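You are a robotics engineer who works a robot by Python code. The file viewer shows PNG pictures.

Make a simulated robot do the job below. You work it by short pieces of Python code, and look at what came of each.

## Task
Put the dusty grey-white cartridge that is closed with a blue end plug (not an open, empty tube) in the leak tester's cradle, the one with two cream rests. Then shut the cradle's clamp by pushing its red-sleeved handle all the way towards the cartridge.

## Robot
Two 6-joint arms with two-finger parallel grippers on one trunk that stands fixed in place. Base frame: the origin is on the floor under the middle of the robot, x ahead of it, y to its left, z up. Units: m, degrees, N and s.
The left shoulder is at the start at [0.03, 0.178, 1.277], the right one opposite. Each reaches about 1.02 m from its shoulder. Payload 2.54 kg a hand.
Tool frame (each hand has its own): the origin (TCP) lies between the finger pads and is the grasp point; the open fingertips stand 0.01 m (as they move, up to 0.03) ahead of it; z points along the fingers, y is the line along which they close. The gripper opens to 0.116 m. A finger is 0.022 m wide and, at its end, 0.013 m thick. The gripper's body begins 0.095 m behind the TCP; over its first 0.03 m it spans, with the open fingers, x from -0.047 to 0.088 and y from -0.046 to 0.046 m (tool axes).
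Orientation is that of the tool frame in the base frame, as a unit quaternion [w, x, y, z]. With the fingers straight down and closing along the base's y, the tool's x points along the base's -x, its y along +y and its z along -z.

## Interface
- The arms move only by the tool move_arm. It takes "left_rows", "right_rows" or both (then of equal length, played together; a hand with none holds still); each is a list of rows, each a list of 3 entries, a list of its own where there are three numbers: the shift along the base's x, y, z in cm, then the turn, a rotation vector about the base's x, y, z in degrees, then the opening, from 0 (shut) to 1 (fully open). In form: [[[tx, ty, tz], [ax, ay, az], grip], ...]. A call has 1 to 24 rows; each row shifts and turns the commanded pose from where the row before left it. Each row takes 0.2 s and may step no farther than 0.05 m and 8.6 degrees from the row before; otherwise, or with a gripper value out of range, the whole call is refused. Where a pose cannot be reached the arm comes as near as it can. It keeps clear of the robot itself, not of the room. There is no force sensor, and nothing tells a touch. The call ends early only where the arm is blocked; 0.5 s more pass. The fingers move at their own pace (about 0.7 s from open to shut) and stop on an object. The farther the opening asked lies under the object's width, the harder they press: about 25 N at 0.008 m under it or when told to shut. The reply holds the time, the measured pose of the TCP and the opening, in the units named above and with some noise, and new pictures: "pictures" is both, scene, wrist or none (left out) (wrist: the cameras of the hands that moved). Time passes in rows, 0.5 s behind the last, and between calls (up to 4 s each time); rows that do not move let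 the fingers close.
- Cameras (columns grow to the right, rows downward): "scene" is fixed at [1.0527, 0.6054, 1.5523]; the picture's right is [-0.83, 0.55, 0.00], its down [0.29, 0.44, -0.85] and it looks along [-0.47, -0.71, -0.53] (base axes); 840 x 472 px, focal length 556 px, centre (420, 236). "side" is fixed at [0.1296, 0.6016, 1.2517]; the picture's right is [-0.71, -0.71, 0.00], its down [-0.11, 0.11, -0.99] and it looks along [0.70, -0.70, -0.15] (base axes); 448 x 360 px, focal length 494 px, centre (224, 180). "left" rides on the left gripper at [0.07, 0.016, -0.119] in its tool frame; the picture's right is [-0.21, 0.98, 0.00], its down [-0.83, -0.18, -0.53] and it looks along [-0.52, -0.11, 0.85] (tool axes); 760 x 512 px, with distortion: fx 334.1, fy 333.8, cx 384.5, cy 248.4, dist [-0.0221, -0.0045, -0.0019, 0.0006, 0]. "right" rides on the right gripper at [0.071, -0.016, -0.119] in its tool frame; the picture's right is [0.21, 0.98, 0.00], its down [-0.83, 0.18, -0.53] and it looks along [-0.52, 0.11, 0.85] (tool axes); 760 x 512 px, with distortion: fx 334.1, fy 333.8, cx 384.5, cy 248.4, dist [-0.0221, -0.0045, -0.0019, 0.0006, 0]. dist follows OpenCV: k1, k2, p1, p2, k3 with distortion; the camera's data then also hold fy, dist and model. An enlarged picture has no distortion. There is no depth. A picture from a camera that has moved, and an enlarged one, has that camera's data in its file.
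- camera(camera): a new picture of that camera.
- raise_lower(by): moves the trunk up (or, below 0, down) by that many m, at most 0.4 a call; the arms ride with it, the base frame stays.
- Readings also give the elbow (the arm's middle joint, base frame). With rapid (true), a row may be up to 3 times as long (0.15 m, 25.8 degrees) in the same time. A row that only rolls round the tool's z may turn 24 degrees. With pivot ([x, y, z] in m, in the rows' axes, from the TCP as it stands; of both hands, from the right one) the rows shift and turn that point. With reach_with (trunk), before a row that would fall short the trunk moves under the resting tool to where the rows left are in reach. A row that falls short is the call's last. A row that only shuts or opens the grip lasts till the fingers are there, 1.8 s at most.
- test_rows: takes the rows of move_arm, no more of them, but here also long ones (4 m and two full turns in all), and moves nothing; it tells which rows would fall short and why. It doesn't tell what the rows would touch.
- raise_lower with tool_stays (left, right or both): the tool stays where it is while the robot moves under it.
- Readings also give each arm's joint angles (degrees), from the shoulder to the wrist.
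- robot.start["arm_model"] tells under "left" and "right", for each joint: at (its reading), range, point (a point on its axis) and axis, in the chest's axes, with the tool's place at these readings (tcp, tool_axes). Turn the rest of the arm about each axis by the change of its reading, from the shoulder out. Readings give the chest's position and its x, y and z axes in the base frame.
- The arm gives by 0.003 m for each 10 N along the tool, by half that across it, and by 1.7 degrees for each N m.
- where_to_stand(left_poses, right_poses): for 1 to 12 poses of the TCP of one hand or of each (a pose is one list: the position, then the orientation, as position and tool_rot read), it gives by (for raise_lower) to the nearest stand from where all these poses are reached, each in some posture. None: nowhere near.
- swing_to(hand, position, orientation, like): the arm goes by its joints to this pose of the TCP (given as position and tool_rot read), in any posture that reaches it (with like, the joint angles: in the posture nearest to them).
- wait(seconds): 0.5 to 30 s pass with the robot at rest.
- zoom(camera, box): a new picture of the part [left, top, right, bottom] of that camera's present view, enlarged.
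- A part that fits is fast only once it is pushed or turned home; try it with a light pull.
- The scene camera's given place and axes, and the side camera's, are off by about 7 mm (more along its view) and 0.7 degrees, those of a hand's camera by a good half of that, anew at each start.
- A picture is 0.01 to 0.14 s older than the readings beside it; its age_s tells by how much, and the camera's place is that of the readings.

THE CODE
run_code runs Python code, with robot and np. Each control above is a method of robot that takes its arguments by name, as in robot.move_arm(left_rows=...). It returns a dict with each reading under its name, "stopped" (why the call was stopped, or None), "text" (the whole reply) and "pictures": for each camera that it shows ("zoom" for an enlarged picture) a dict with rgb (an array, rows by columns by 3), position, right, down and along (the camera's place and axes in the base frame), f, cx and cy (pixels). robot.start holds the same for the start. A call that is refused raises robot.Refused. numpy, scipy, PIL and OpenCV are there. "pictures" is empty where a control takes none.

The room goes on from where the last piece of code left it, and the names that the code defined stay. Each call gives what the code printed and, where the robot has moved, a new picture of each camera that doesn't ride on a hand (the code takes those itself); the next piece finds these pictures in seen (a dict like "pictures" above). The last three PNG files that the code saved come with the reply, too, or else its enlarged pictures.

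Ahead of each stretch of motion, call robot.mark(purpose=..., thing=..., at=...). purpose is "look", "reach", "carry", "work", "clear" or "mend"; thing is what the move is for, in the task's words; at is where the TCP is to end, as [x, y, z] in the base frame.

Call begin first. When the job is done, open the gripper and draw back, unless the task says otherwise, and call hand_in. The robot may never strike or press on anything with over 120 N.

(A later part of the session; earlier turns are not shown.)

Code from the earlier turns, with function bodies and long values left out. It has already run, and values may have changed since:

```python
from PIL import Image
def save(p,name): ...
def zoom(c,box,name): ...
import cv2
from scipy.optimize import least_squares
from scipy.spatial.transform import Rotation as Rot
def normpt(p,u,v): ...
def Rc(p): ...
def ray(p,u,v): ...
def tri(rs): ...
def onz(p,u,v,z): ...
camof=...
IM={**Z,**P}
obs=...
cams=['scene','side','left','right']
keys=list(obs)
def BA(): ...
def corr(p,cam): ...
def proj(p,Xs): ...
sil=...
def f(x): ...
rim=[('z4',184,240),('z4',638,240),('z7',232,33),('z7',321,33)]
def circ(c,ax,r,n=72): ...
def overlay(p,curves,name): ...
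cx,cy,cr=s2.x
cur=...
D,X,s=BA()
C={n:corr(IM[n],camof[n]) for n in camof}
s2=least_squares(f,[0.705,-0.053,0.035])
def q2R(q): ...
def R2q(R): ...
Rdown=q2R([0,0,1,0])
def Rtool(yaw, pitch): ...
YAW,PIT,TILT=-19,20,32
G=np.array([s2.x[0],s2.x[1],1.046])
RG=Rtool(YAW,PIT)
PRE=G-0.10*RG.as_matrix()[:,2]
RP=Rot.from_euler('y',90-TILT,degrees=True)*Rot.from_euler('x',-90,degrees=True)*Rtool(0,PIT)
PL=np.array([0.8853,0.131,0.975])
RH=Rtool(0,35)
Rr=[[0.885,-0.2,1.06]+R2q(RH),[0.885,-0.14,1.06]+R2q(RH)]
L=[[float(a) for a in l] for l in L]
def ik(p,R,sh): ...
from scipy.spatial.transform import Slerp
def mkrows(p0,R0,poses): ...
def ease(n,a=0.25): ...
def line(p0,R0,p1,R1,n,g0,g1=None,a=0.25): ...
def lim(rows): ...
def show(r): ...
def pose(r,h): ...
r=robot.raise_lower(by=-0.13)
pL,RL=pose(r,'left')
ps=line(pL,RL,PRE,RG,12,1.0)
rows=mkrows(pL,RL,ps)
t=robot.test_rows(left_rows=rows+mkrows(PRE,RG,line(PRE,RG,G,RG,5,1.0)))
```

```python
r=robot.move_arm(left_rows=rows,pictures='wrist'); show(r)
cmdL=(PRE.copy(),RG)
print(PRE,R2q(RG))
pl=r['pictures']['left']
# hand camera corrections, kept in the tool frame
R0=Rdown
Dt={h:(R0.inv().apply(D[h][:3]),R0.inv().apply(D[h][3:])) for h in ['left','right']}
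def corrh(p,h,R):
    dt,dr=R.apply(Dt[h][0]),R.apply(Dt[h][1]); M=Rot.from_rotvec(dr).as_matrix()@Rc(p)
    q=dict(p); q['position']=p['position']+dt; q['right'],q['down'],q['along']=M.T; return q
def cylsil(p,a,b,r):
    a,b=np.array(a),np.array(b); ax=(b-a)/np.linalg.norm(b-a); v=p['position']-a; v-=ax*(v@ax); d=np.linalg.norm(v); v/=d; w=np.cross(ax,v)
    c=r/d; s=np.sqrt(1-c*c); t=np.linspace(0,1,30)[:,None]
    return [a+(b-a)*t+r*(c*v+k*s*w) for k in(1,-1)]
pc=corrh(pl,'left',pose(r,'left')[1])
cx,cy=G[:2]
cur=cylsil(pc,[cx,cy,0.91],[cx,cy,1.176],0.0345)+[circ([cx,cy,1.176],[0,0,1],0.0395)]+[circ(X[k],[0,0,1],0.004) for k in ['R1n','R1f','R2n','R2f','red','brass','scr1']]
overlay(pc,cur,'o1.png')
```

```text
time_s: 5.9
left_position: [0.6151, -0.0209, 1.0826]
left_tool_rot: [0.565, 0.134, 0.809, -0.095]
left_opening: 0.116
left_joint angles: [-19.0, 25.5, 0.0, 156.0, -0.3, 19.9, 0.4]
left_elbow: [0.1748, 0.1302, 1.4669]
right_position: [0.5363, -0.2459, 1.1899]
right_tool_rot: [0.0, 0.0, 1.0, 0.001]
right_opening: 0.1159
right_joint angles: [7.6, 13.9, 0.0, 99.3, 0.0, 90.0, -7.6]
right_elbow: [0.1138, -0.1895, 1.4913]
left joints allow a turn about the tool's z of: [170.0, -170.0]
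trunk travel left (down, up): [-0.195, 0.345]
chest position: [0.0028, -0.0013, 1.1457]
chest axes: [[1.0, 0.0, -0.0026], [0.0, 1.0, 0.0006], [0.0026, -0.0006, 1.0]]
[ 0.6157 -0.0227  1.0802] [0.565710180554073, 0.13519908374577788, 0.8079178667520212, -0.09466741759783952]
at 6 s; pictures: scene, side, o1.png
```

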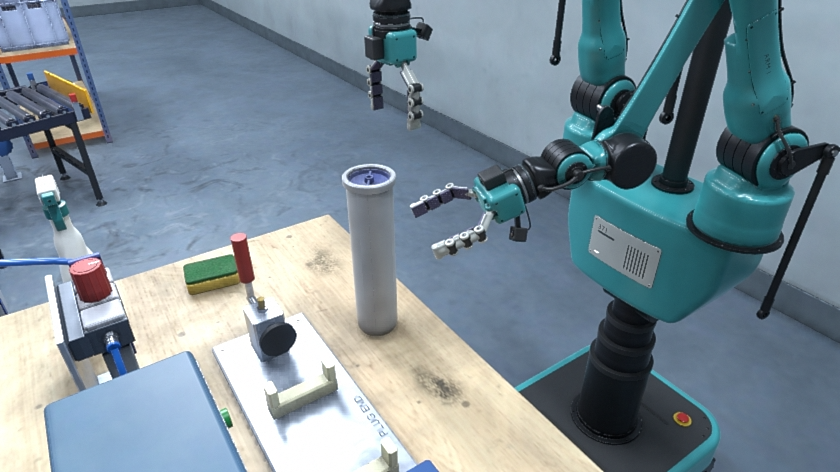

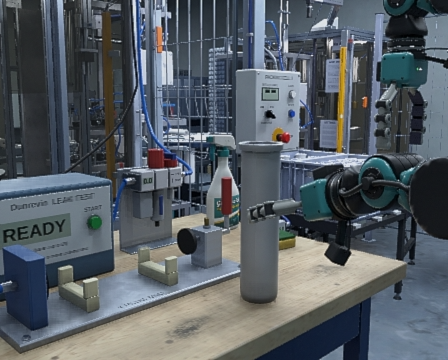

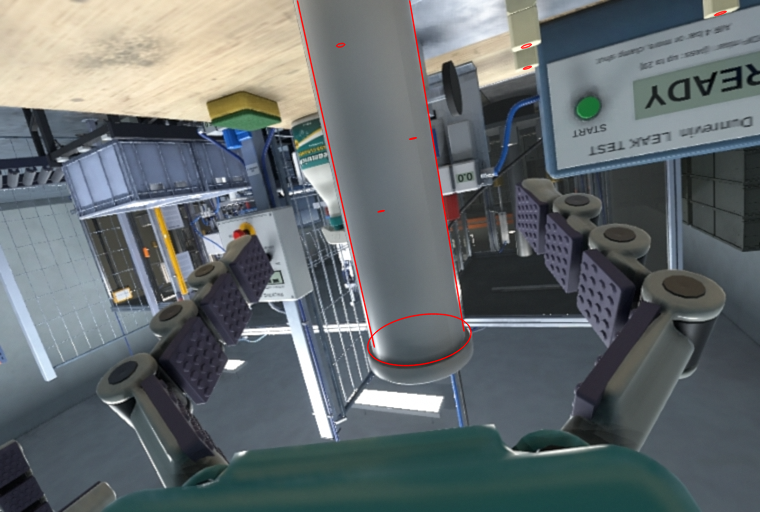

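```python
rs=[robot.camera(camera='left') for i in range(4)]
print(rs[0].keys())
pL,RL=pose(r,'left')
ps=line(pL,RG,G,RG,5,1.0,0.88)
rows=mkrows(pL,RG,ps)+[[[0,0,0],[0,0,0],0.0]]
r=robot.move_arm(left_rows=rows,pictures='wrist'); show(r)
pl=r['pictures']['left']; pc=corrh(pl,'left',pose(r,'left')[1]); pgrasp=pc; rgrasp=r
cur=cylsil(pc,[cx,cy,0.91],[cx,cy,1.176],0.0345)+[circ([cx,cy,1.176],[0,0,1],0.0395)]
overlay(pc,cur,'o1.png')
```

```text
dict_keys(['stopped', 'text', 'taken', 'pictures'])
time_s: 8.2
left_position: [0.7042, -0.0546, 1.0442]
left_tool_rot: [0.567, 0.133, 0.807, -0.095]
left_opening: 0.0682
left_joint angles: [-19.1, 39.9, 0.0, 152.2, -0.4, 19.6, 0.5]
left_elbow: [0.2454, 0.1046, 1.4203]
right_position: [0.5361, -0.2461, 1.1899]
right_tool_rot: [0.0, 0.0, 1.0, 0.001]
right_opening: 0.1159
right_joint angles: [7.6, 13.8, 0.0, 99.3, 0.0, 89.9, -7.6]
right_elbow: [0.1138, -0.1895, 1.4913]
left joints allow a turn about the tool's z of: [170.0, -170.0]
trunk travel left (down, up): [-0.195, 0.345]
chest position: [0.0026, -0.0005, 1.147]
chest axes: [[1.0, 0.0, -0.0026], [0.0, 1.0, 0.0007], [0.0026, -0.0007, 1.0]]
at 8 s; pictures: scene, side, o1.png
```

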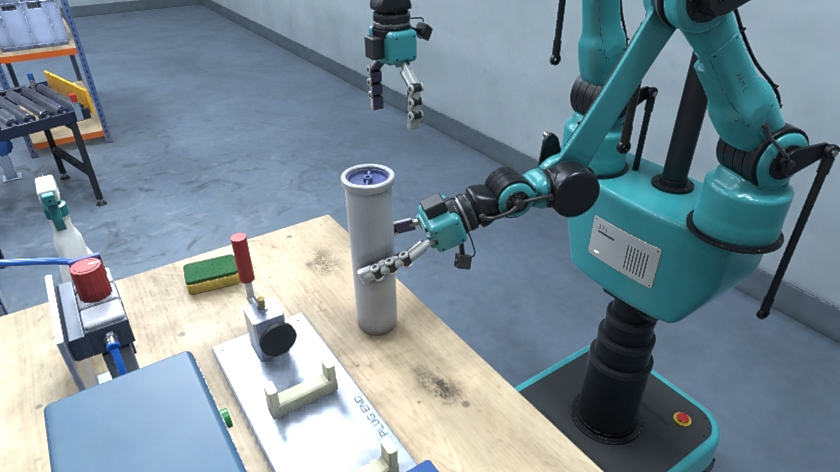

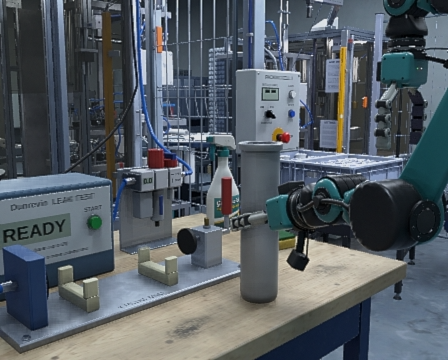

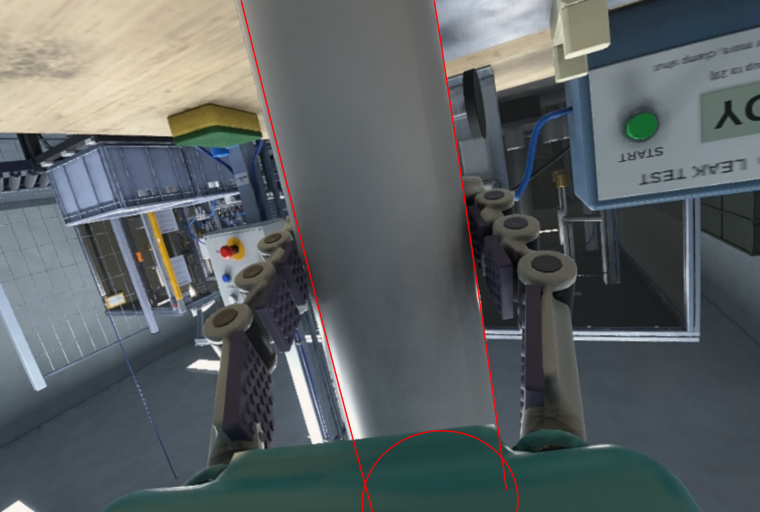

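```python
pG,RGm=pose(r,'left')
H=np.array([0.8853,0.130,1.070])
from scipy.interpolate import CubicSpline
def bez(Pts,s):
    Pts=[np.array(p,float) for p in Pts]
    while len(Pts)>1: Pts=[a+(b-a)*s for a,b in zip(Pts[:-1],Pts[1:])]
    return Pts[0]
sl=Slerp([0,1],Rot.concatenate([RG,RP]))
def sm(x,a=0.2):
    t=np.linspace(0,1,2001); v=np.clip(np.minimum(t,1-t)/a,0,1)+1e-6; s=np.cumsum(v); s=(s-s[0])/(s[-1]-s[0]); return float(np.interp(np.clip(x,0,1),t,s))
N=21
ps=[]
for i in range(1,N+1):
    t=i/N
    ps.append((bez([pG,pG+[0,0,0.11],[0.78,0.13,1.15],H+[0,0,0.05],H],sm(t,0.12)),sl(min(1,sm((t-0.07)/0.88,0.13))),0.0))
rows=mkrows(pG,RG,ps); print(lim(rows))
boxes={'table':([0.6,-0.45,0.8],[1.4,1.0,0.9]),'handle':([0.87,-0.162,0.97],[0.9,-0.133,1.096]),'clamp':([0.855,-0.11,0.9],[0.915,-0.028,1.016]),'R1':([0.835,0.033,0.9],[0.936,0.055,0.967]),'R2':([0.835,0.203,0.9],[0.936,0.225,0.967]),'blue':([0.835,0.283,0.9],[0.935,0.318,1.024]),'tester':([0.99,0.05,0.9],[1.2,0.36,1.09]),'rhand':([0.42,-0.34,1.17],[0.6,-0.15,1.6])}
def dbox(Q,b): return np.linalg.norm(np.maximum(np.maximum(np.array(b[0])-Q,Q-np.array(b[1])),0),axis=1).min()
body=np.vstack([circ([cx,cy,z],[0,0,1],0.0345 if z<1.17 else 0.0395,24) for z in np.linspace(0.9,1.188,20)])
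bt=RG.inv().apply(body-pG)
camb=np.array([[x,y,z] for x in(-0.05,0.05,0.115) for y in(-0.046,0.046) for z in(-0.095,-0.15)])
for p,R,g in ps:
    Q=R.apply(bt)+p; Q2=R.apply(camb)+p
    d={k:dbox(Q,b) for k,b in boxes.items()}; d2={k:dbox(Q2,b) for k,b in boxes.items()}
    k=min(d,key=d.get);k2=min(d2,key=d2.get); print(p,k,round(d[k],3),k2,round(d2[k2],3),ik(p,R,np.array([0.03,0.178,1.147])))
print(robot.test_rows(left_rows=rows+[[[0,0,-9.5],[0,0,0],0]])['text'])
```

```text
(np.float64(2.214972845284497), np.float64(7.016005837518628))
[ 0.7043 -0.0545  1.0489] table 0.005 table 0.073 [-19.  40. 151.   0.  20. 383.]
[ 0.705  -0.0527  1.0619] table 0.018 rhand 0.085 [-19.  38. 149.  -0.  20. 383.]
[ 0.7081 -0.0459  1.0799] table 0.034 rhand 0.09 [-18.  35. 146.   0.  21. 386.]
[ 0.7136 -0.0347  1.0956] table 0.048 rhand 0.105 [-17.  32. 142.   1.  23. 392.]
[ 0.7212 -0.0205  1.108 ] table 0.059 rhand 0.117 [-16.  30. 138.   1.  25. 402.]
[ 0.7307 -0.0042  1.1176] table 0.07 rhand 0.12 [-15.  29. 134.  -0.  27. 415.]
[0.7418 0.0133 1.1246] table 0.079 rhand 0.123 [-13.  29. 130.  -2.  30. 430.]
[0.7542 0.031  1.1292] table 0.088 rhand 0.123 [-11.  29. 127.  -4.  32. 447.]
[0.7677 0.0483 1.1317] clamp 0.087 rhand 0.128 [ -9.  30. 124.  -7.  35. 466.]
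[0.782  0.0647 1.1323] clamp 0.078 rhand 0.139 [ -7.  32. 121.  -9.  38. 486.]
[0.7967 0.0797 1.1312] clamp 0.067 rhand 0.152 [ -5.  34. 118. -11.  41. 507.]
[0.8114 0.0929 1.1285] clamp 0.055 rhand 0.168 [ -4.  37. 115. -13.  44. 528.]
[0.8259 0.104  1.1244] clamp 0.044 rhand 0.188 [ -2.  40. 112. -14.  46. 550.]
[0.8398 0.1131 1.119 ] clamp 0.036 blue 0.176 [ -1.  43. 109. -16.  49. 571.]
[0.8525 0.12   1.1126] clamp 0.032 blue 0.162 [  0.  47. 106. -18.  52. 591.]
[0.8638 0.1248 1.1052] clamp 0.031 blue 0.15 [  1.  51. 104. -20.  55. 609.]
[0.8732 0.1279 1.0969] clamp 0.031 blue 0.138 [  2.  55. 101. -21.  57. 625.]
[0.8802 0.1294 1.0877] clamp 0.032 blue 0.129 [  2.  58.  99. -23.  59. 637.]
[0.8842 0.1299 1.0783] blue 0.019 blue 0.12 [  3.  61.  98. -24.  61. 644.]
[0.8852 0.13   1.0721] blue 0.012 blue 0.116 [  3.  62.  98. -25.  61. 645.]
[0.8853 0.13   1.07  ] blue 0.011 blue 0.114 [  3.  62.  99. -25.  61. 645.]
every row is in reach
at 8 s; pictures: scene, side
```

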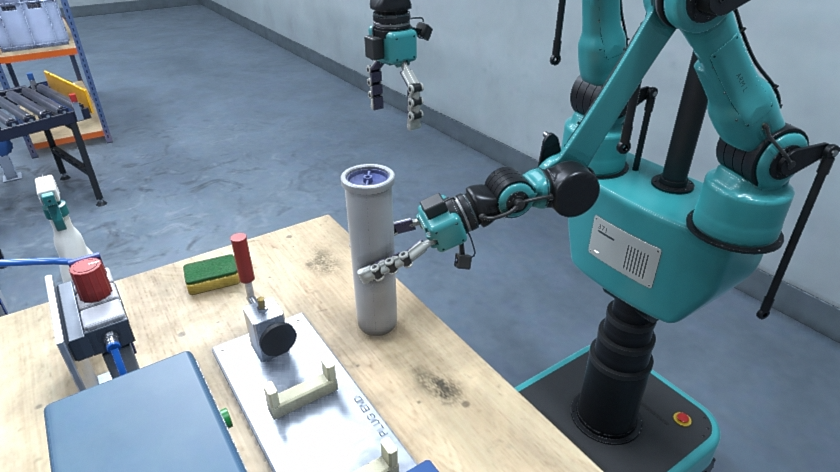

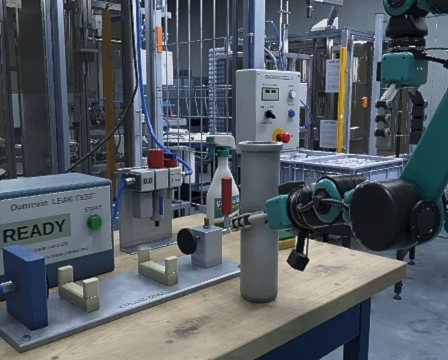

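```python
H=np.array([0.8853,0.130,1.078])
N=19
ps=[]
for i in range(1,N+1):
    t=i/N
    ps.append((bez([pG,pG+[0,0,0.12],[0.78,0.13,1.16],H+[0,0,0.05],H],sm(t,0.12)),sl(min(1,sm((t-0.12)/0.84,0.13))),0.0))
rows=mkrows(pG,RG,ps); print(lim(rows))
robot.mark(purpose='carry',thing='cartridge to the leak tester\'s cradle',at=[0.885,0.13,0.975])
r=robot.move_arm(left_rows=rows[:3],pictures='both'); show(r)
def incur(p,R,cam):
    T=lambda Q: R.apply(RGm.inv().apply(np.array(Q)-pG))+p
    return cylsil(cam,T([cx,cy,0.91]),T([cx,cy,1.176]),0.0345)+[T(circ([cx,cy,1.176],[0,0,1],0.0395)),T(circ([cx,cy,1.187],[0,0,1],0.0395)),T(circ([cx,cy,0.9],[0,0,1],0.026))]
p,R=pose(r,'left')
cs=corr(r['pictures']['scene'],'scene'); overlay(cs,incur(p,R,cs),'o1.png')
pc=corrh(r['pictures']['left'],'left',R); overlay(pc,incur(p,R,pc),'o2.png')
```

```text
(np.float64(2.456137182542947), np.float64(8.123796232916304))
time_s: 9.4
left_position: [0.7102, -0.0412, 1.0896]
left_tool_rot: [0.565, 0.125, 0.81, -0.096]
left_opening: 0.0682
left_joint angles: [-17.6, 33.2, 0.0, 145.0, 2.7, 19.9, -2.0]
left_elbow: [0.2151, 0.1213, 1.4427]
right_position: [0.5364, -0.2463, 1.1917]
right_tool_rot: [0.0, 0.0, 1.0, 0.001]
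right_opening: 0.1159
right_joint angles: [7.6, 13.9, 0.0, 99.2, 0.0, 89.9, -7.6]
right_elbow: [0.1138, -0.1895, 1.4913]
left joints allow a turn about the tool's z of: [170.0, -170.0]
trunk travel left (down, up): [-0.195, 0.345]
chest position: [0.0039, -0.0014, 1.1456]
chest axes: [[1.0, 0.0, -0.0034], [0.0, 1.0, 0.0007], [0.0034, -0.0007, 1.0]]
at 9 s; pictures: scene, side, o1.png, o2.png
```

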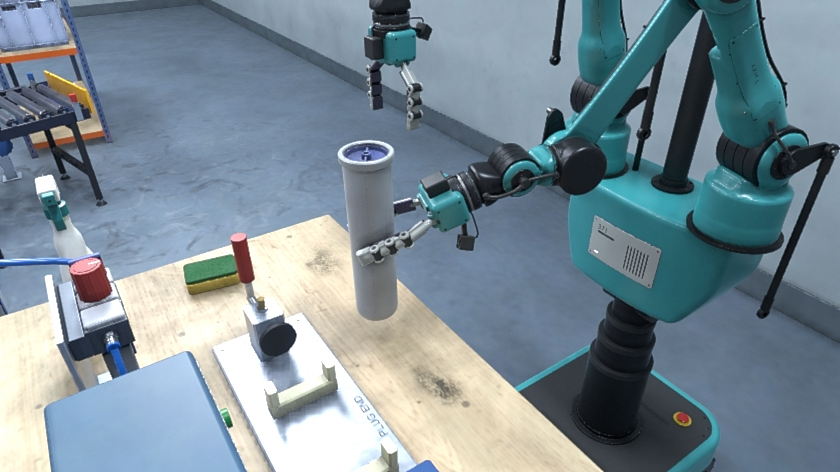

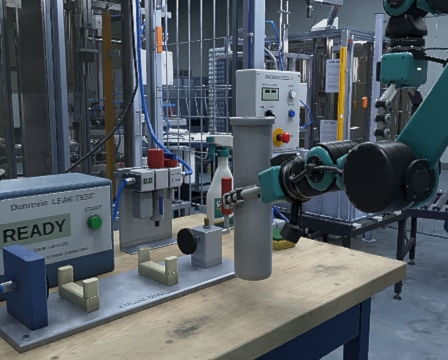

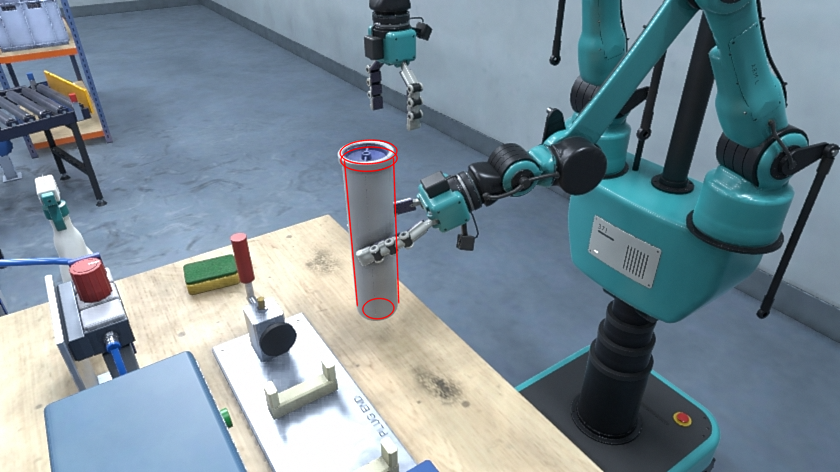

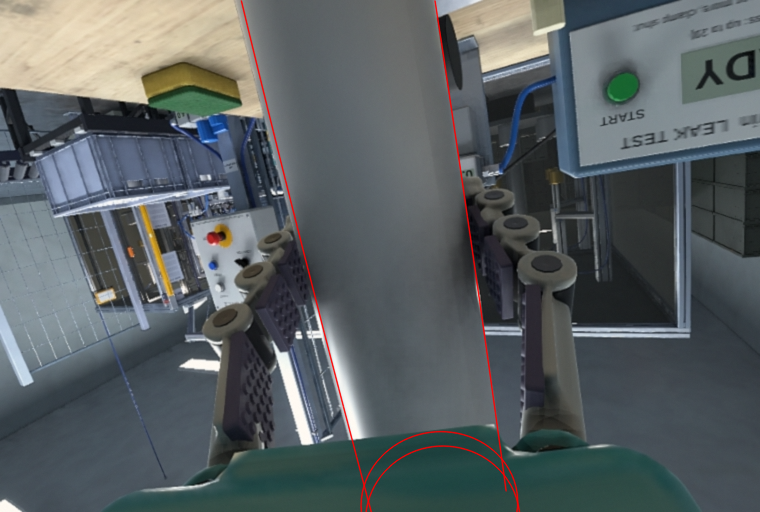

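```python
r=robot.move_arm(left_rows=rows[3:],pictures='both'); show(r)
p,R=pose(r,'left'); print(p,np.degrees((R*RP.inv()).as_rotvec()))
marks=[circ(X[k],[0,0,1],0.003) for k in ['R1n','R1f','R2n','R2f','bl_nm','bl_fm']]
cs=corr(r['pictures']['scene'],'scene'); overlay(cs,incur(p,R,cs)+marks,'o1.png')
pc=corrh(r['pictures']['left'],'left',R); overlay(pc,incur(p,R,pc)+marks,'o2.png')
pz=robot.zoom(camera='side',box=[0,130,240,340])['pictures']['zoom']; cz=corr(pz,'side'); overlay(cz,incur(p,R,cz)+marks,'o3.png')
```

```text
time_s: 13.9
left_position: [0.8848, 0.13, 1.0798]
left_tool_rot: [0.076, -0.637, 0.702, -0.309]
left_opening: 0.0682
left_joint angles: [2.7, 59.5, 0.0, 98.4, 24.5, 60.9, 75.1]
left_elbow: [0.3369, 0.1941, 1.3241]
right_position: [0.5359, -0.2453, 1.1902]
right_tool_rot: [0.0, 0.0, 1.0, 0.001]
right_opening: 0.1159
right_joint angles: [7.6, 13.7, 0.0, 99.2, 0.0, 89.9, -7.6]
right_elbow: [0.1116, -0.1879, 1.4918]
left joints allow a turn about the tool's z of: [240.0, -90.0]
trunk travel left (down, up): [-0.195, 0.345]
chest position: [0.0038, 0.0, 1.1454]
chest axes: [[1.0, 0.0, -0.0041], [0.0, 1.0, 0.0001], [0.0041, -0.0001, 1.0]]
[0.8848 0.13   1.0798] [ 0.1745 -0.0559  0.2896]
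at 14 s; pictures: scene, side, o1.png, o2.png, o3.png
```

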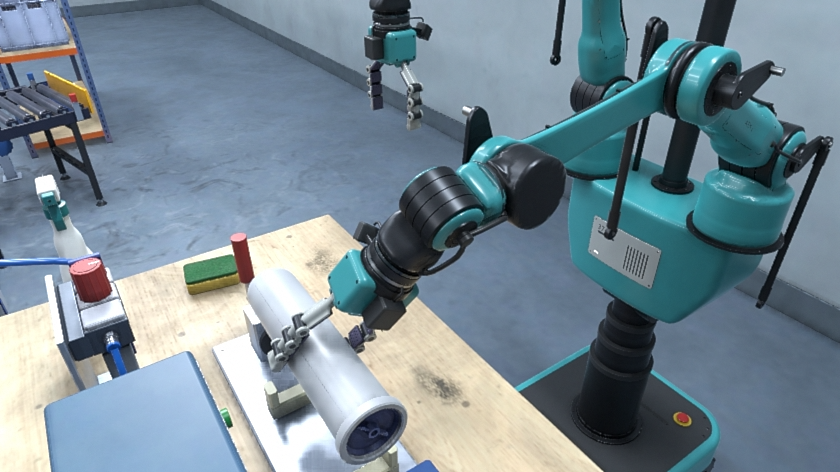

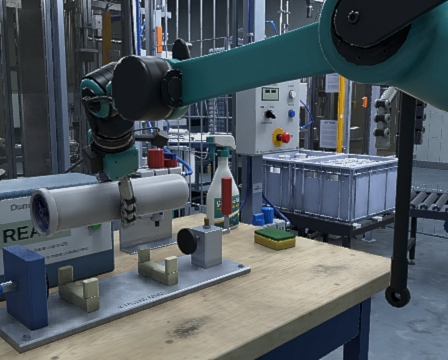

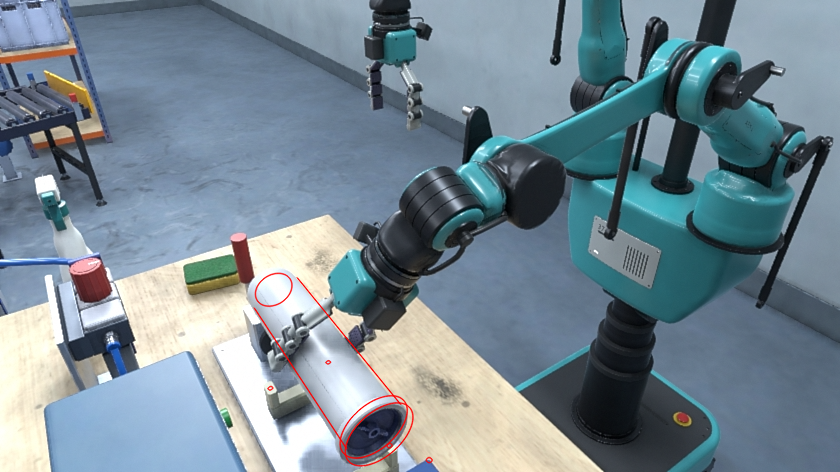

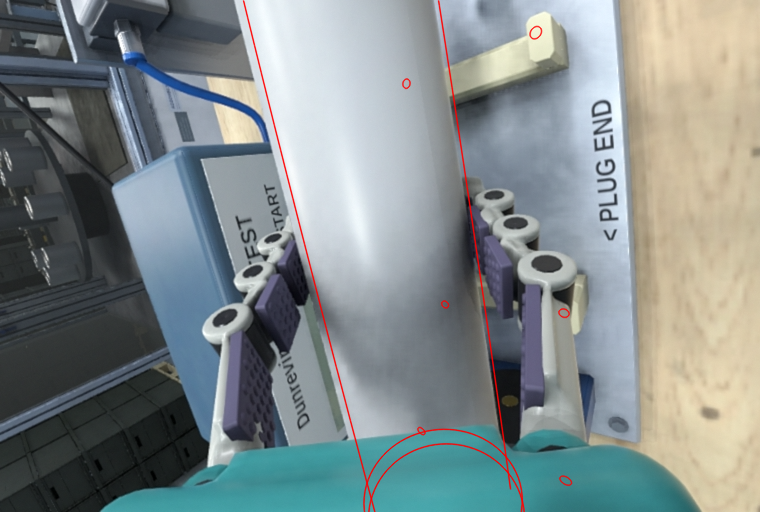

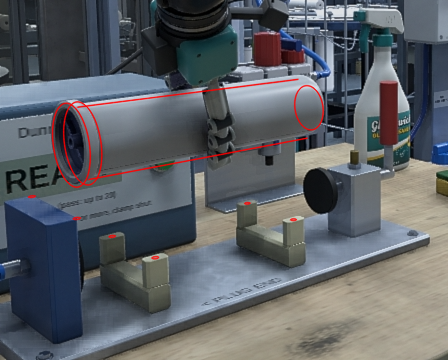

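```python
a1=robot.zoom(camera='scene',box=[230,255,430,472])['pictures']['zoom']; save(a1,'a1.png')
a2=robot.zoom(camera='side',box=[20,160,120,250])['pictures']['zoom']; save(a2,'a2.png')
a3=robot.zoom(camera='side',box=[115,155,215,245])['pictures']['zoom']; save(a3,'a3.png')
A={'a1':corr(a1,'scene'),'a2':corr(a2,'side'),'a3':corr(a3,'side')}
```

```text
at 14 s; pictures: a1.png, a2.png, a3.png
```

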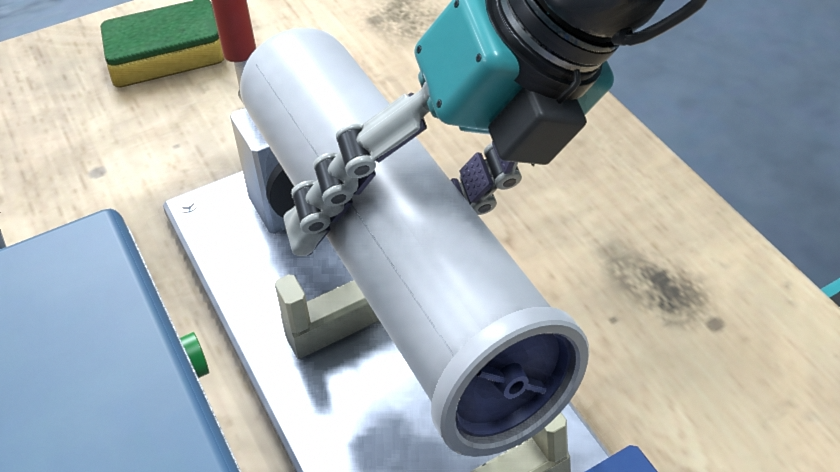

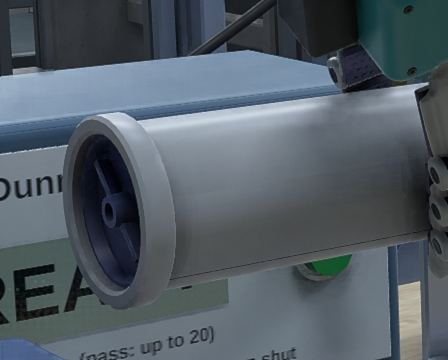

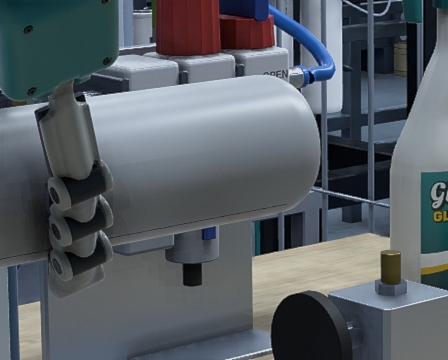

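```python
Xp,e=tri([ray(A['a1'],516,386),ray(A['a2'],109,210)]); print('boss',Xp,e)
def edge(p,pt,nrm,L=7):
    im=np.asarray(p['rgb']).astype(float); from scipy.ndimage import map_coordinates,gaussian_filter
    im=gaussian_filter(im,(0.8,0.8,0)); nrm=np.array(nrm,float)/np.linalg.norm(nrm); t=np.arange(-L,L+.01,0.25); tg=np.array([-nrm[1],nrm[0]])
    prof=np.mean([[map_coordinates(im[...,c],[pt[1]+t*nrm[1]+k*tg[1],pt[0]+t*nrm[0]+k*tg[0]],order=1) for c in range(3)] for k in range(-3,4)],0)
    g=np.linalg.norm(np.gradient(prof,axis=1),axis=0); return np.array(pt)+nrm*t[np.argmax(g)]
sil2=[('a1',(257,124),(-.85,.52)),('a1',(345,265),(-.85,.52)),('a1',(400,352),(-.85,.52)),('a1',(424,390),(-.85,.52)),
('a1',(350,57),(.77,-.63)),('a1',(378,91),(.77,-.63)),('a1',(440,168),(.77,-.63)),('a1',(500,242),(.77,-.63)),('a1',(540,292),(.77,-.63)),
('a2',(170,117),(-.13,-1)),('a2',(300,100),(-.13,-1)),('a2',(200,281),(.18,1)),('a2',(280,267),(.18,1)),('a2',(410,243),(.18,1)),
('a3',(120,93),(-.13,-1)),('a3',(215,81),(-.13,-1)),('a3',(20,262),(.18,1)),('a3',(150,238),(.18,1)),('a3',(260,218),(.18,1))]
E=[(n,edge(A[n],pt,nr,5)) for n,pt,nr in sil2]
def f2(x):
    a=np.array([x[0],0.0,x[1]]);b=np.array([x[2],0.27,x[3]]); ax=(b-a)/np.linalg.norm(b-a); rr=[]
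    for n,pt in E:
        o,d=ray(A[n],*pt); nn=np.cross(d,ax); nn/=np.linalg.norm(nn); rr.append(abs(nn@(a-o))-x[4])
    return np.array(rr)*1000
s3=least_squares(f2,[0.885,1.08,0.885,1.08,0.0345],loss='soft_l1',f_scale=0.4); print(s3.x,np.round(s3.fun,1))
print('hand cam R1n',onz(pc,541,32,0.9658),X['R1n'],'scr2',onz(pc,619,423,0.9151),X['scr2'])
for i in range(3): 
    rr=robot.camera(camera='left'); print(rr['pictures']['left']['position'])
```

```text
boss [0.8881 0.2698 1.0816] [np.float64(0.0003762838748636998), np.float64(0.00037628387486364544)]
[0.887  1.0825 0.888  1.0808 0.0351] [-0.3  0.2 -0.2 -0.1 -0.1 -0.1 -0.1 -0.1  0.  -0.1  0.   0.2 -0.7  0.
  0.3  0.3  0.1  0.   0.9]
hand cam R1n [0.8388 0.0449 0.9658] [0.8417 0.0439 0.9658] scr2 [0.8166 0.3342 0.9151] [0.8187 0.3339 0.9151]
[0.8001 0.1039 1.1852]
[0.8001 0.1039 1.1852]
[0.8001 0.1039 1.1852]
at 14 s; pictures: none, as the robot has not moved
```

```python
print('rest floor',tri([ray(C['y2'],457,186),ray(C['y4'],178,245)]), tri([ray(C['y1'],269,182),ray(C['y3'],290,194)]))
dP=np.array([-0.0022,0.001,-0.1065]); dR=Rot.from_rotvec(np.radians([0.35,0,0.2]))
I=Rot.identity()
fr=[0.13,0.35,0.57,0.75,0.88,0.96,1.0]
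ps=[(np.array([dP[0]*min(1,2*s),dP[1]*min(1,2*s),dP[2]*s]),Rot.from_rotvec(dR.as_rotvec()*min(1,2*s)),0.0) for s in fr]
rows=mkrows([0,0,0],I,ps); print(lim(rows))
r=robot.move_arm(left_rows=rows,pictures='both'); show(r)
p,R=pose(r,'left'); print(p,np.degrees((R*RP.inv()).as_rotvec()))
save(r['pictures']['left'],'o1.png')
a1=robot.zoom(camera='scene',box=[230,290,450,472])['pictures']['zoom']; save(a1,'a1.png')
a2=robot.zoom(camera='side',box=[20,200,220,340])['pictures']['zoom']; save(a2,'a2.png')
```

```text
rest floor (array([0.8389, 0.0431, 0.9361]), [np.float64(0.00034714009473267837), np.float64(0.00034714009473231)]) (array([0.8364, 0.2138, 0.9375]), [np.float64(1.0710723522351309e-05), np.float64(1.0710723522147669e-05)])
(np.float64(2.3454115289219497), np.float64(0.17736967046256813))
time_s: 15.6
left_position: [0.882, 0.1321, 0.9734]
left_tool_rot: [0.075, -0.638, 0.703, -0.306]
left_opening: 0.0682
left_joint angles: [2.8, 65.9, 0.0, 111.2, 24.2, 61.2, 75.2]
left_elbow: [0.3518, 0.1926, 1.2914]
right_position: [0.536, -0.2452, 1.1901]
right_tool_rot: [0.0, 0.0, 1.0, 0.001]
right_opening: 0.1159
right_joint angles: [7.6, 13.6, 0.0, 99.2, 0.0, 89.9, -7.6]
right_elbow: [0.1116, -0.1879, 1.4918]
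left joints allow a turn about the tool's z of: [240.0, -90.0]
trunk travel left (down, up): [-0.195, 0.345]
chest position: [0.004, 0.0001, 1.1454]
chest axes: [[1.0, 0.0, -0.0042], [0.0, 1.0, 0.0], [0.0042, 0.0, 1.0]]
[0.882  0.1321 0.9734] [0.3703 0.2871 0.2872]
at 16 s; pictures: scene, side, o1.png, a1.png, a2.png
```

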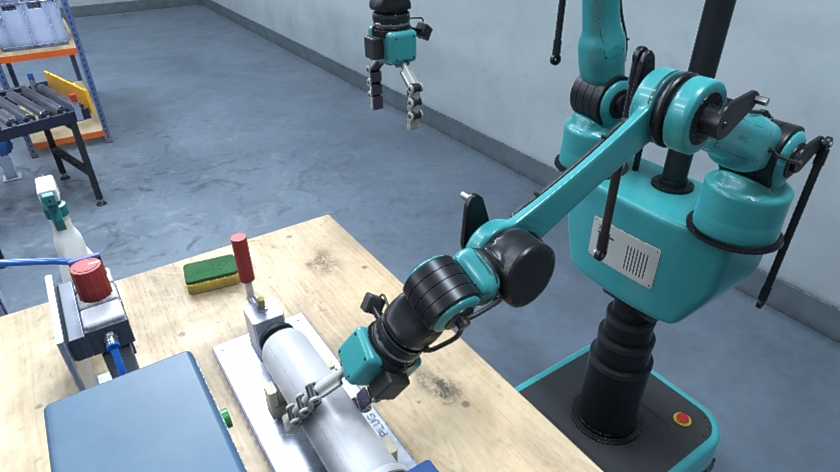

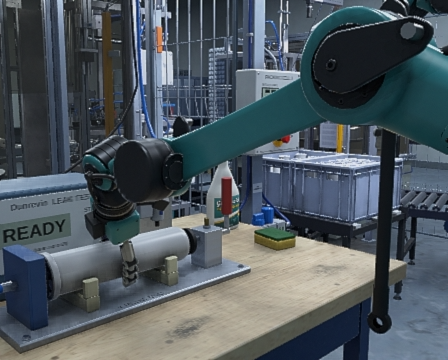

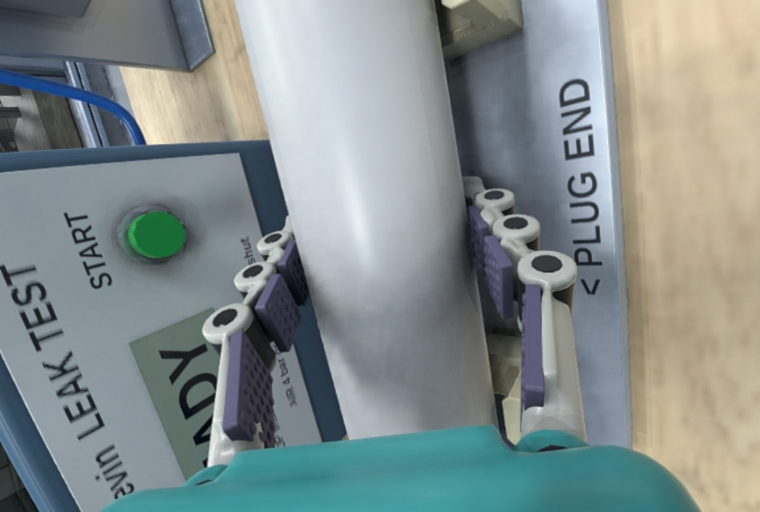

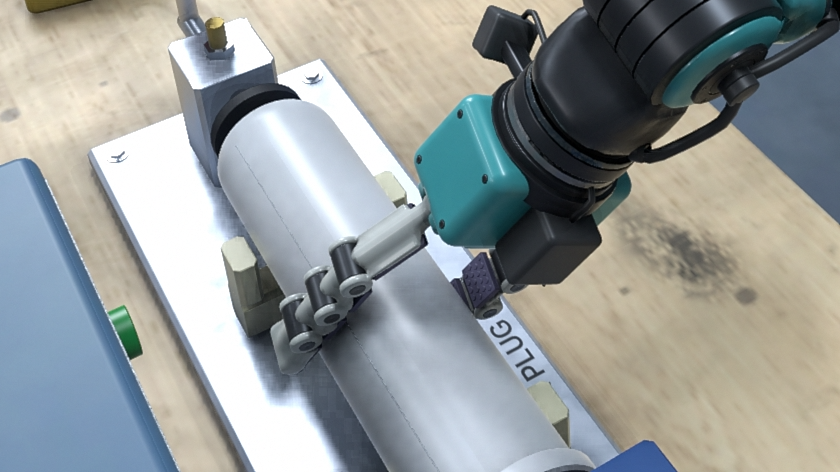

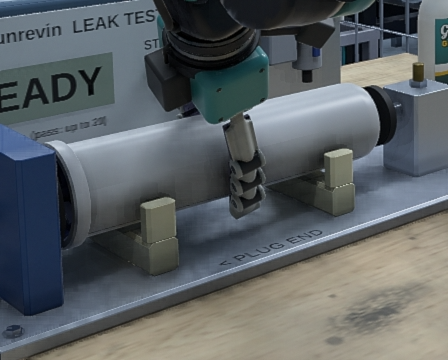

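```python
def onx(p,u,v,x):
    o,d=ray(p,u,v); return o+d*(x-o[0])/d[0]
print('floor',onx(C['y2'],507,332,0.9229),onx(C['y1'],290,311,0.9229),onx(C['y4'],84,203,0.9229),onx(C['y5'],330,117,0.8477))
A={'a1':corr(a1,'scene'),'a2':corr(a2,'side')}
def cart(x,z,y0,cam,x2=None,z2=None):
    x2=x if x2 is None else x2; z2=z if z2 is None else z2
    return cylsil(cam,[x,y0+0.012,z],[x2,y0+0.276,z2],0.035)+[circ([x2,y0+0.276,z2],[0,1,0],0.0395),circ([x2,y0+0.288,z2],[0,1,0],0.038)]
sil2=[('a1',(234,211),(-.85,.52)),('a1',(276,279),(-.85,.52)),('a1',(338,380),(-.85,.52)),('a1',(385,455),(-.85,.52)),
('a1',(345,136),(.77,-.63)),('a1',(370,168),(.77,-.63)),('a1',(435,256),(.77,-.63)),('a1',(500,350),(.77,-.63)),('a1',(560,436),(.77,-.63)),
('a2',(100,138),(-.2,-1)),('a2',(150,128),(-.2,-1)),('a2',(300,96),(-.2,-1)),('a2',(335,88),(-.2,-1)),('a2',(115,227),(.28,1)),('a2',(200,203),(.28,1)),('a2',(290,178),(.28,1))]
E=[(n,edge(A[n],pt,nr,4)) for n,pt,nr in sil2]
s3=least_squares(f2,[0.885,0.975,0.885,0.975,0.0345],loss='soft_l1',f_scale=0.4); print(s3.x,np.round(s3.fun,1))
overlay(A['a1'],cart(0.8853,0.975,-0.014,A['a1']),'o1.png')
a3=robot.zoom(camera='side',box=[40,250,130,322])['pictures']['zoom']; save(a3,'a3.png')
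a4=robot.zoom(camera='side',box=[125,220,215,292])['pictures']['zoom']; save(a4,'a4.png')
```

```text
floor [0.9229 0.0445 0.9394] [0.9229 0.2149 0.939 ] [0.9229 0.0435 0.9398] [0.8477 0.0442 0.9398]
[0.8856 0.9752 0.886  0.9742 0.035 ] [-0.1  0.   0.2 -0.9 -0.  -0.  -0.  -0.2 -0.   0.1  0.1 -0.1  0.2  0.3
 -0.2  0.3]
at 16 s; pictures: o1.png, a3.png, a4.png
```

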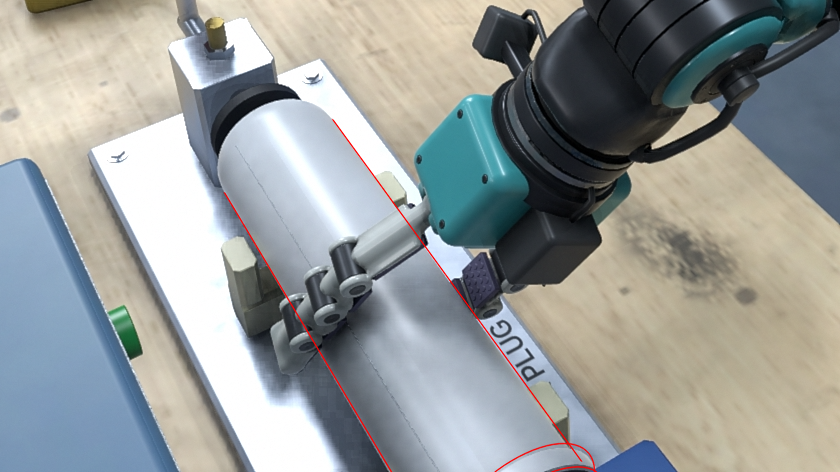

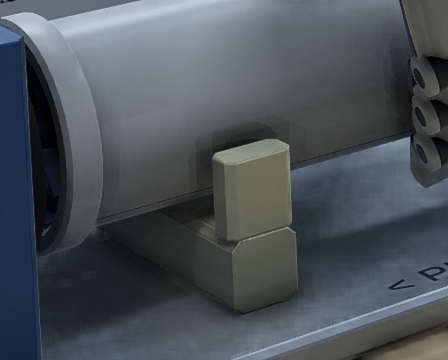

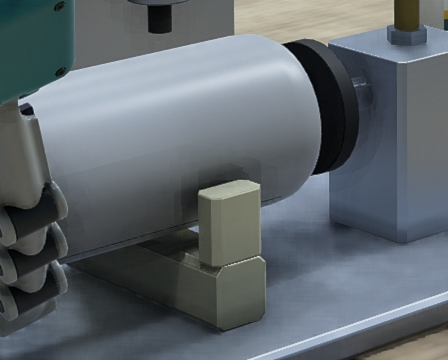

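```python
zt=R.as_matrix()[:,2]
back=-0.17*zt+np.array([-0.02,0,0.01])
robot.mark(purpose='clear',thing='cartridge in the cradle',at=[float(a) for a in p+back])
ps=[(np.zeros(3),I,0.86)]+[(bez([[0,0,0],-0.09*zt,back],s),I,0.86) for s in ease(7,0.3)]
rows=mkrows([0,0,0],I,ps); print(lim(rows))
r=robot.move_arm(left_rows=rows,pictures='both'); show(r)
pl,Rl=pose(r,'left')
save(r['pictures']['left'],'o1.png')
RH=Rtool(0,30); PP=np.array([0.888,-0.203,1.052])
pR,RR=pose(r,'right')
slr=Slerp([0,1],Rot.concatenate([RR,RH]))
ps=[(bez([pR,[0.70,-0.245,1.16],[0.85,-0.235,1.07],PP],s),slr(min(1,s/0.92)),max(0,1-s*2.2)) for s in ease(12,0.25)]
rrows=mkrows(pR,RR,ps); print(lim(rrows))
print(robot.test_rows(right_rows=rrows+[[[0,6,0],[0,0,0],0]])['text'])
b1=robot.zoom(camera='side',box=[160,170,260,280])['pictures']['zoom']; save(b1,'a1.png')
b2=robot.zoom(camera='scene',box=[205,225,325,365])['pictures']['zoom']; save(b2,'a2.png')
```

```text
(np.float64(3.671369202384212), np.float64(0.0))
time_s: 18.1
left_position: [0.7771, 0.1874, 1.1195]
left_tool_rot: [0.077, -0.637, 0.704, -0.305]
left_opening: 0.1001
left_joint angles: [8.3, 38.5, 0.0, 108.8, 26.7, 63.6, 69.6]
left_elbow: [0.2485, 0.2124, 1.4238]
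right_position: [0.5356, -0.2451, 1.1903]
right_tool_rot: [0.0, 0.0, 1.0, 0.001]
right_opening: 0.1159
right_joint angles: [7.6, 13.8, 0.0, 99.2, 0.0, 89.9, -7.6]
right_elbow: [0.1147, -0.1884, 1.4913]
left joints allow a turn about the tool's z of: [240.0, -100.0]
trunk travel left (down, up): [-0.195, 0.345]
chest position: [0.0035, -0.0, 1.1443]
chest axes: [[1.0, 0.0, -0.0031], [0.0, 1.0, -0.0001], [0.0031, 0.0001, 1.0]]
(np.float64(5.095678248524112), np.float64(6.901322663797149))
every row is in reach
at 18 s; pictures: scene, side, o1.png, a1.png, a2.png
```

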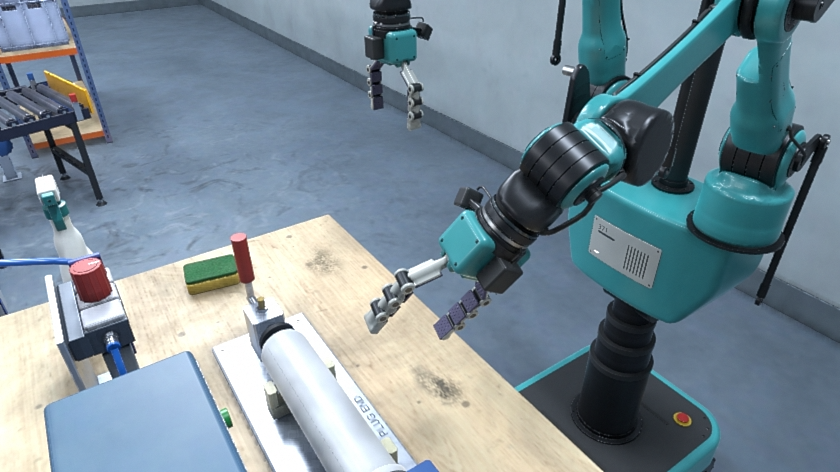

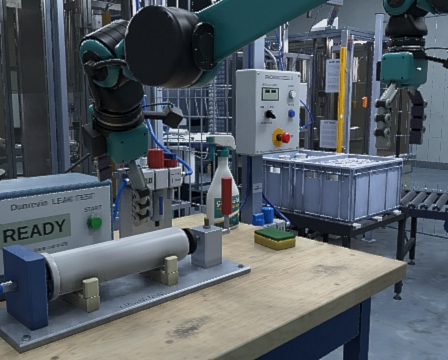

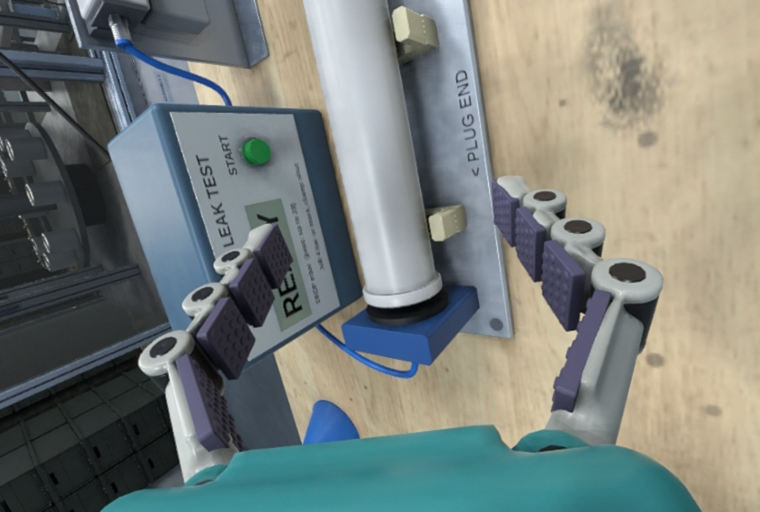

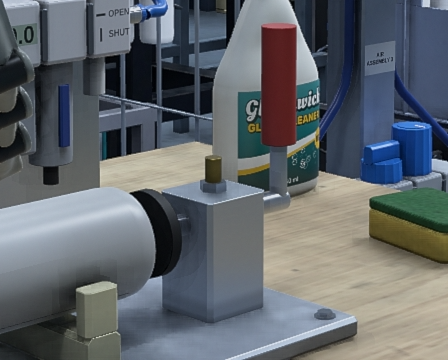

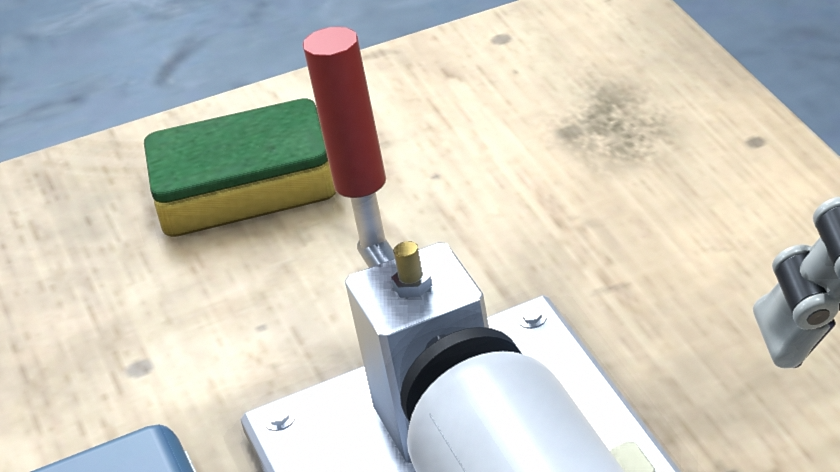

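```python
ps=[(bez([pR,[0.68,-0.245,1.16],[0.83,-0.235,1.075],PP],s),slr(min(1,s/0.92)),max(0,1-s*2.2)) for s in ease(13,0.25)]
rrows=mkrows(pR,RR,ps); print(lim(rrows))
robot.mark(purpose='reach',thing='red-sleeved handle of the clamp',at=[float(a) for a in PP])
r=robot.move_arm(right_rows=rrows,pictures='wrist'); show(r)
pr,Rr_=pose(r,'right'); pc=corrh(r['pictures']['right'],'right',Rr_)
overlay(pc,cylsil(pc,[0.885,-0.1477,1.017],[0.885,-0.1477,1.094],0.011)+[circ(X['brass'],[0,0,1],0.004),circ(X['pad'],[0,1,0],0.028)],'o1.png')
b1=robot.zoom(camera='side',box=[160,150,290,280])['pictures']['zoom']; save(b1,'a1.png')
b2=robot.zoom(camera='scene',box=[185,205,325,365])['pictures']['zoom']; save(b2,'a2.png')
```

```text
(np.float64(4.370845998966586), np.float64(6.370451689658907))
time_s: 22.0
left_position: [0.7774, 0.1877, 1.1193]
left_tool_rot: [0.074, -0.637, 0.703, -0.306]
left_opening: 0.1001
left_joint angles: [8.4, 38.3, 0.0, 108.8, 26.7, 63.6, 69.6]
left_elbow: [0.246, 0.2105, 1.4265]
right_position: [0.8869, -0.2032, 1.0526]
right_tool_rot: [0.5, -0.001, 0.866, -0.001]
right_opening: 0.0001
right_joint angles: [2.2, 51.1, 0.0, 125.6, 3.5, 29.8, -4.3]
right_elbow: [0.3052, -0.1874, 1.3703]
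right joints allow a turn about the tool's z of: [170.0, -170.0]
trunk travel left (down, up): [-0.195, 0.345]
chest position: [0.005, 0.0013, 1.1468]
chest axes: [[1.0, 0.0, -0.004], [0.0, 1.0, -0.0001], [0.004, 0.0001, 1.0]]
at 22 s; pictures: scene, side, o1.png, a1.png, a2.png
```

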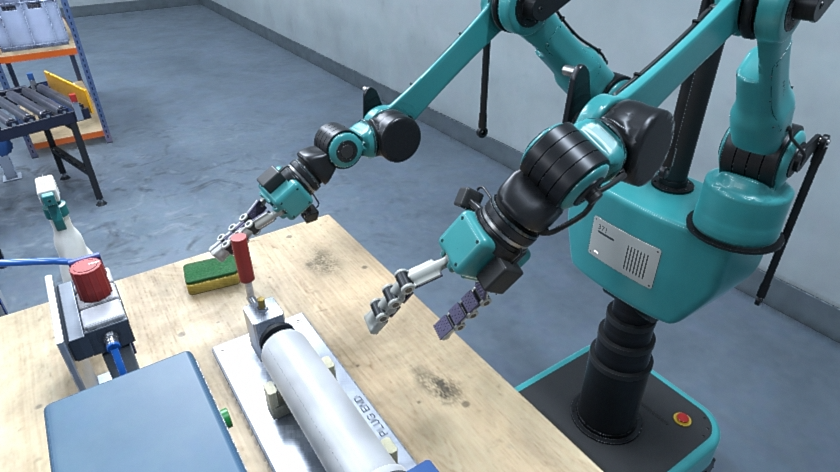

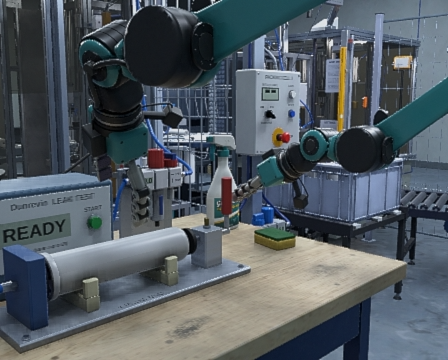

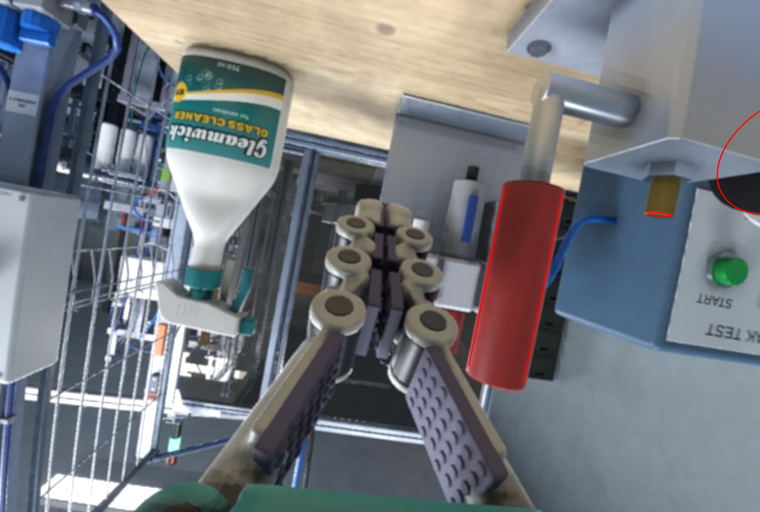

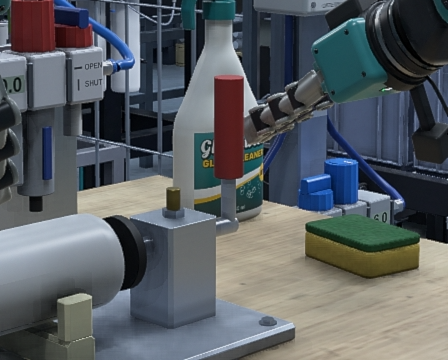

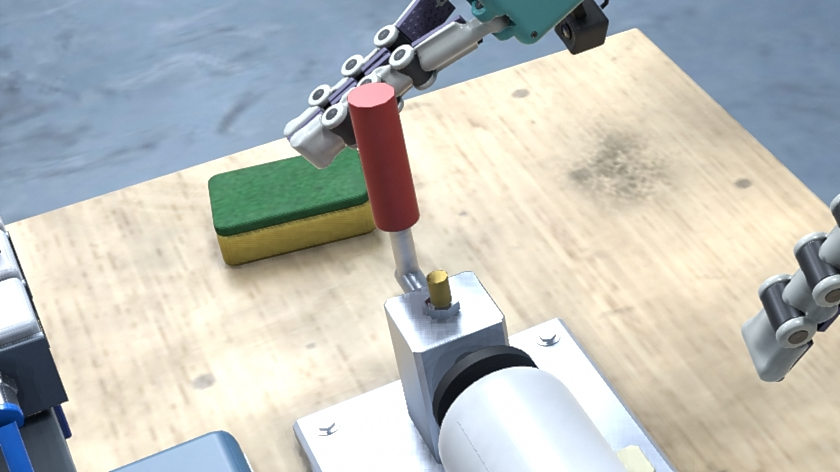

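```python
def intool(pc,p,R,u,v,x):
    o,d=ray(pc,u,v); o=R.inv().apply(o-p); d=R.inv().apply(d); return o+d*(x-o[0])/d[0]
for uv in [(414,234),(421,269),(432,322),(354,222),(349,256),(338,305),(432,241),(442,276),(458,328),(410,212)]: print(uv,intool(pc,pr,Rr_,*uv,0.0125))
print('stem',onx(pc,527,150,0.885),onx(pc,558,150,0.885),'rod at block',onx(pc,636,108,0.885),'block edge',onx(pc,585,163,0.908),onx(pc,686,140,0.862))
c1=robot.zoom(camera='right',box=[480,30,760,230])['pictures']['zoom']; save(c1,'a1.png')
c2=robot.zoom(camera='left',box=[330,250,490,380])['pictures']['zoom']; save(c2,'a2.png')
```

```text
(414, 234) [ 0.0125  0.0092 -0.0042]
(421, 269) [ 0.0125  0.0098 -0.0261]
(432, 322) [ 0.0125  0.0105 -0.0492]
(354, 222) [ 0.0125 -0.0133 -0.0038]
(349, 256) [ 0.0125 -0.0131 -0.0261]
(338, 305) [ 0.0125 -0.0138 -0.0486]
(432, 241) [ 0.0125  0.0158 -0.0069]
(442, 276) [ 0.0125  0.0164 -0.0279]
(458, 328) [ 0.0125  0.0174 -0.0499]
(410, 212) [0.0125 0.0089 0.0142]
stem [ 0.885  -0.1533  1.0015] [ 0.885  -0.1401  0.9985] rod at block [ 0.885  -0.1088  0.9734] block edge [ 0.908  -0.1111  0.9928] [ 0.862  -0.1059  0.9927]
at 22 s; pictures: a1.png, a2.png
```

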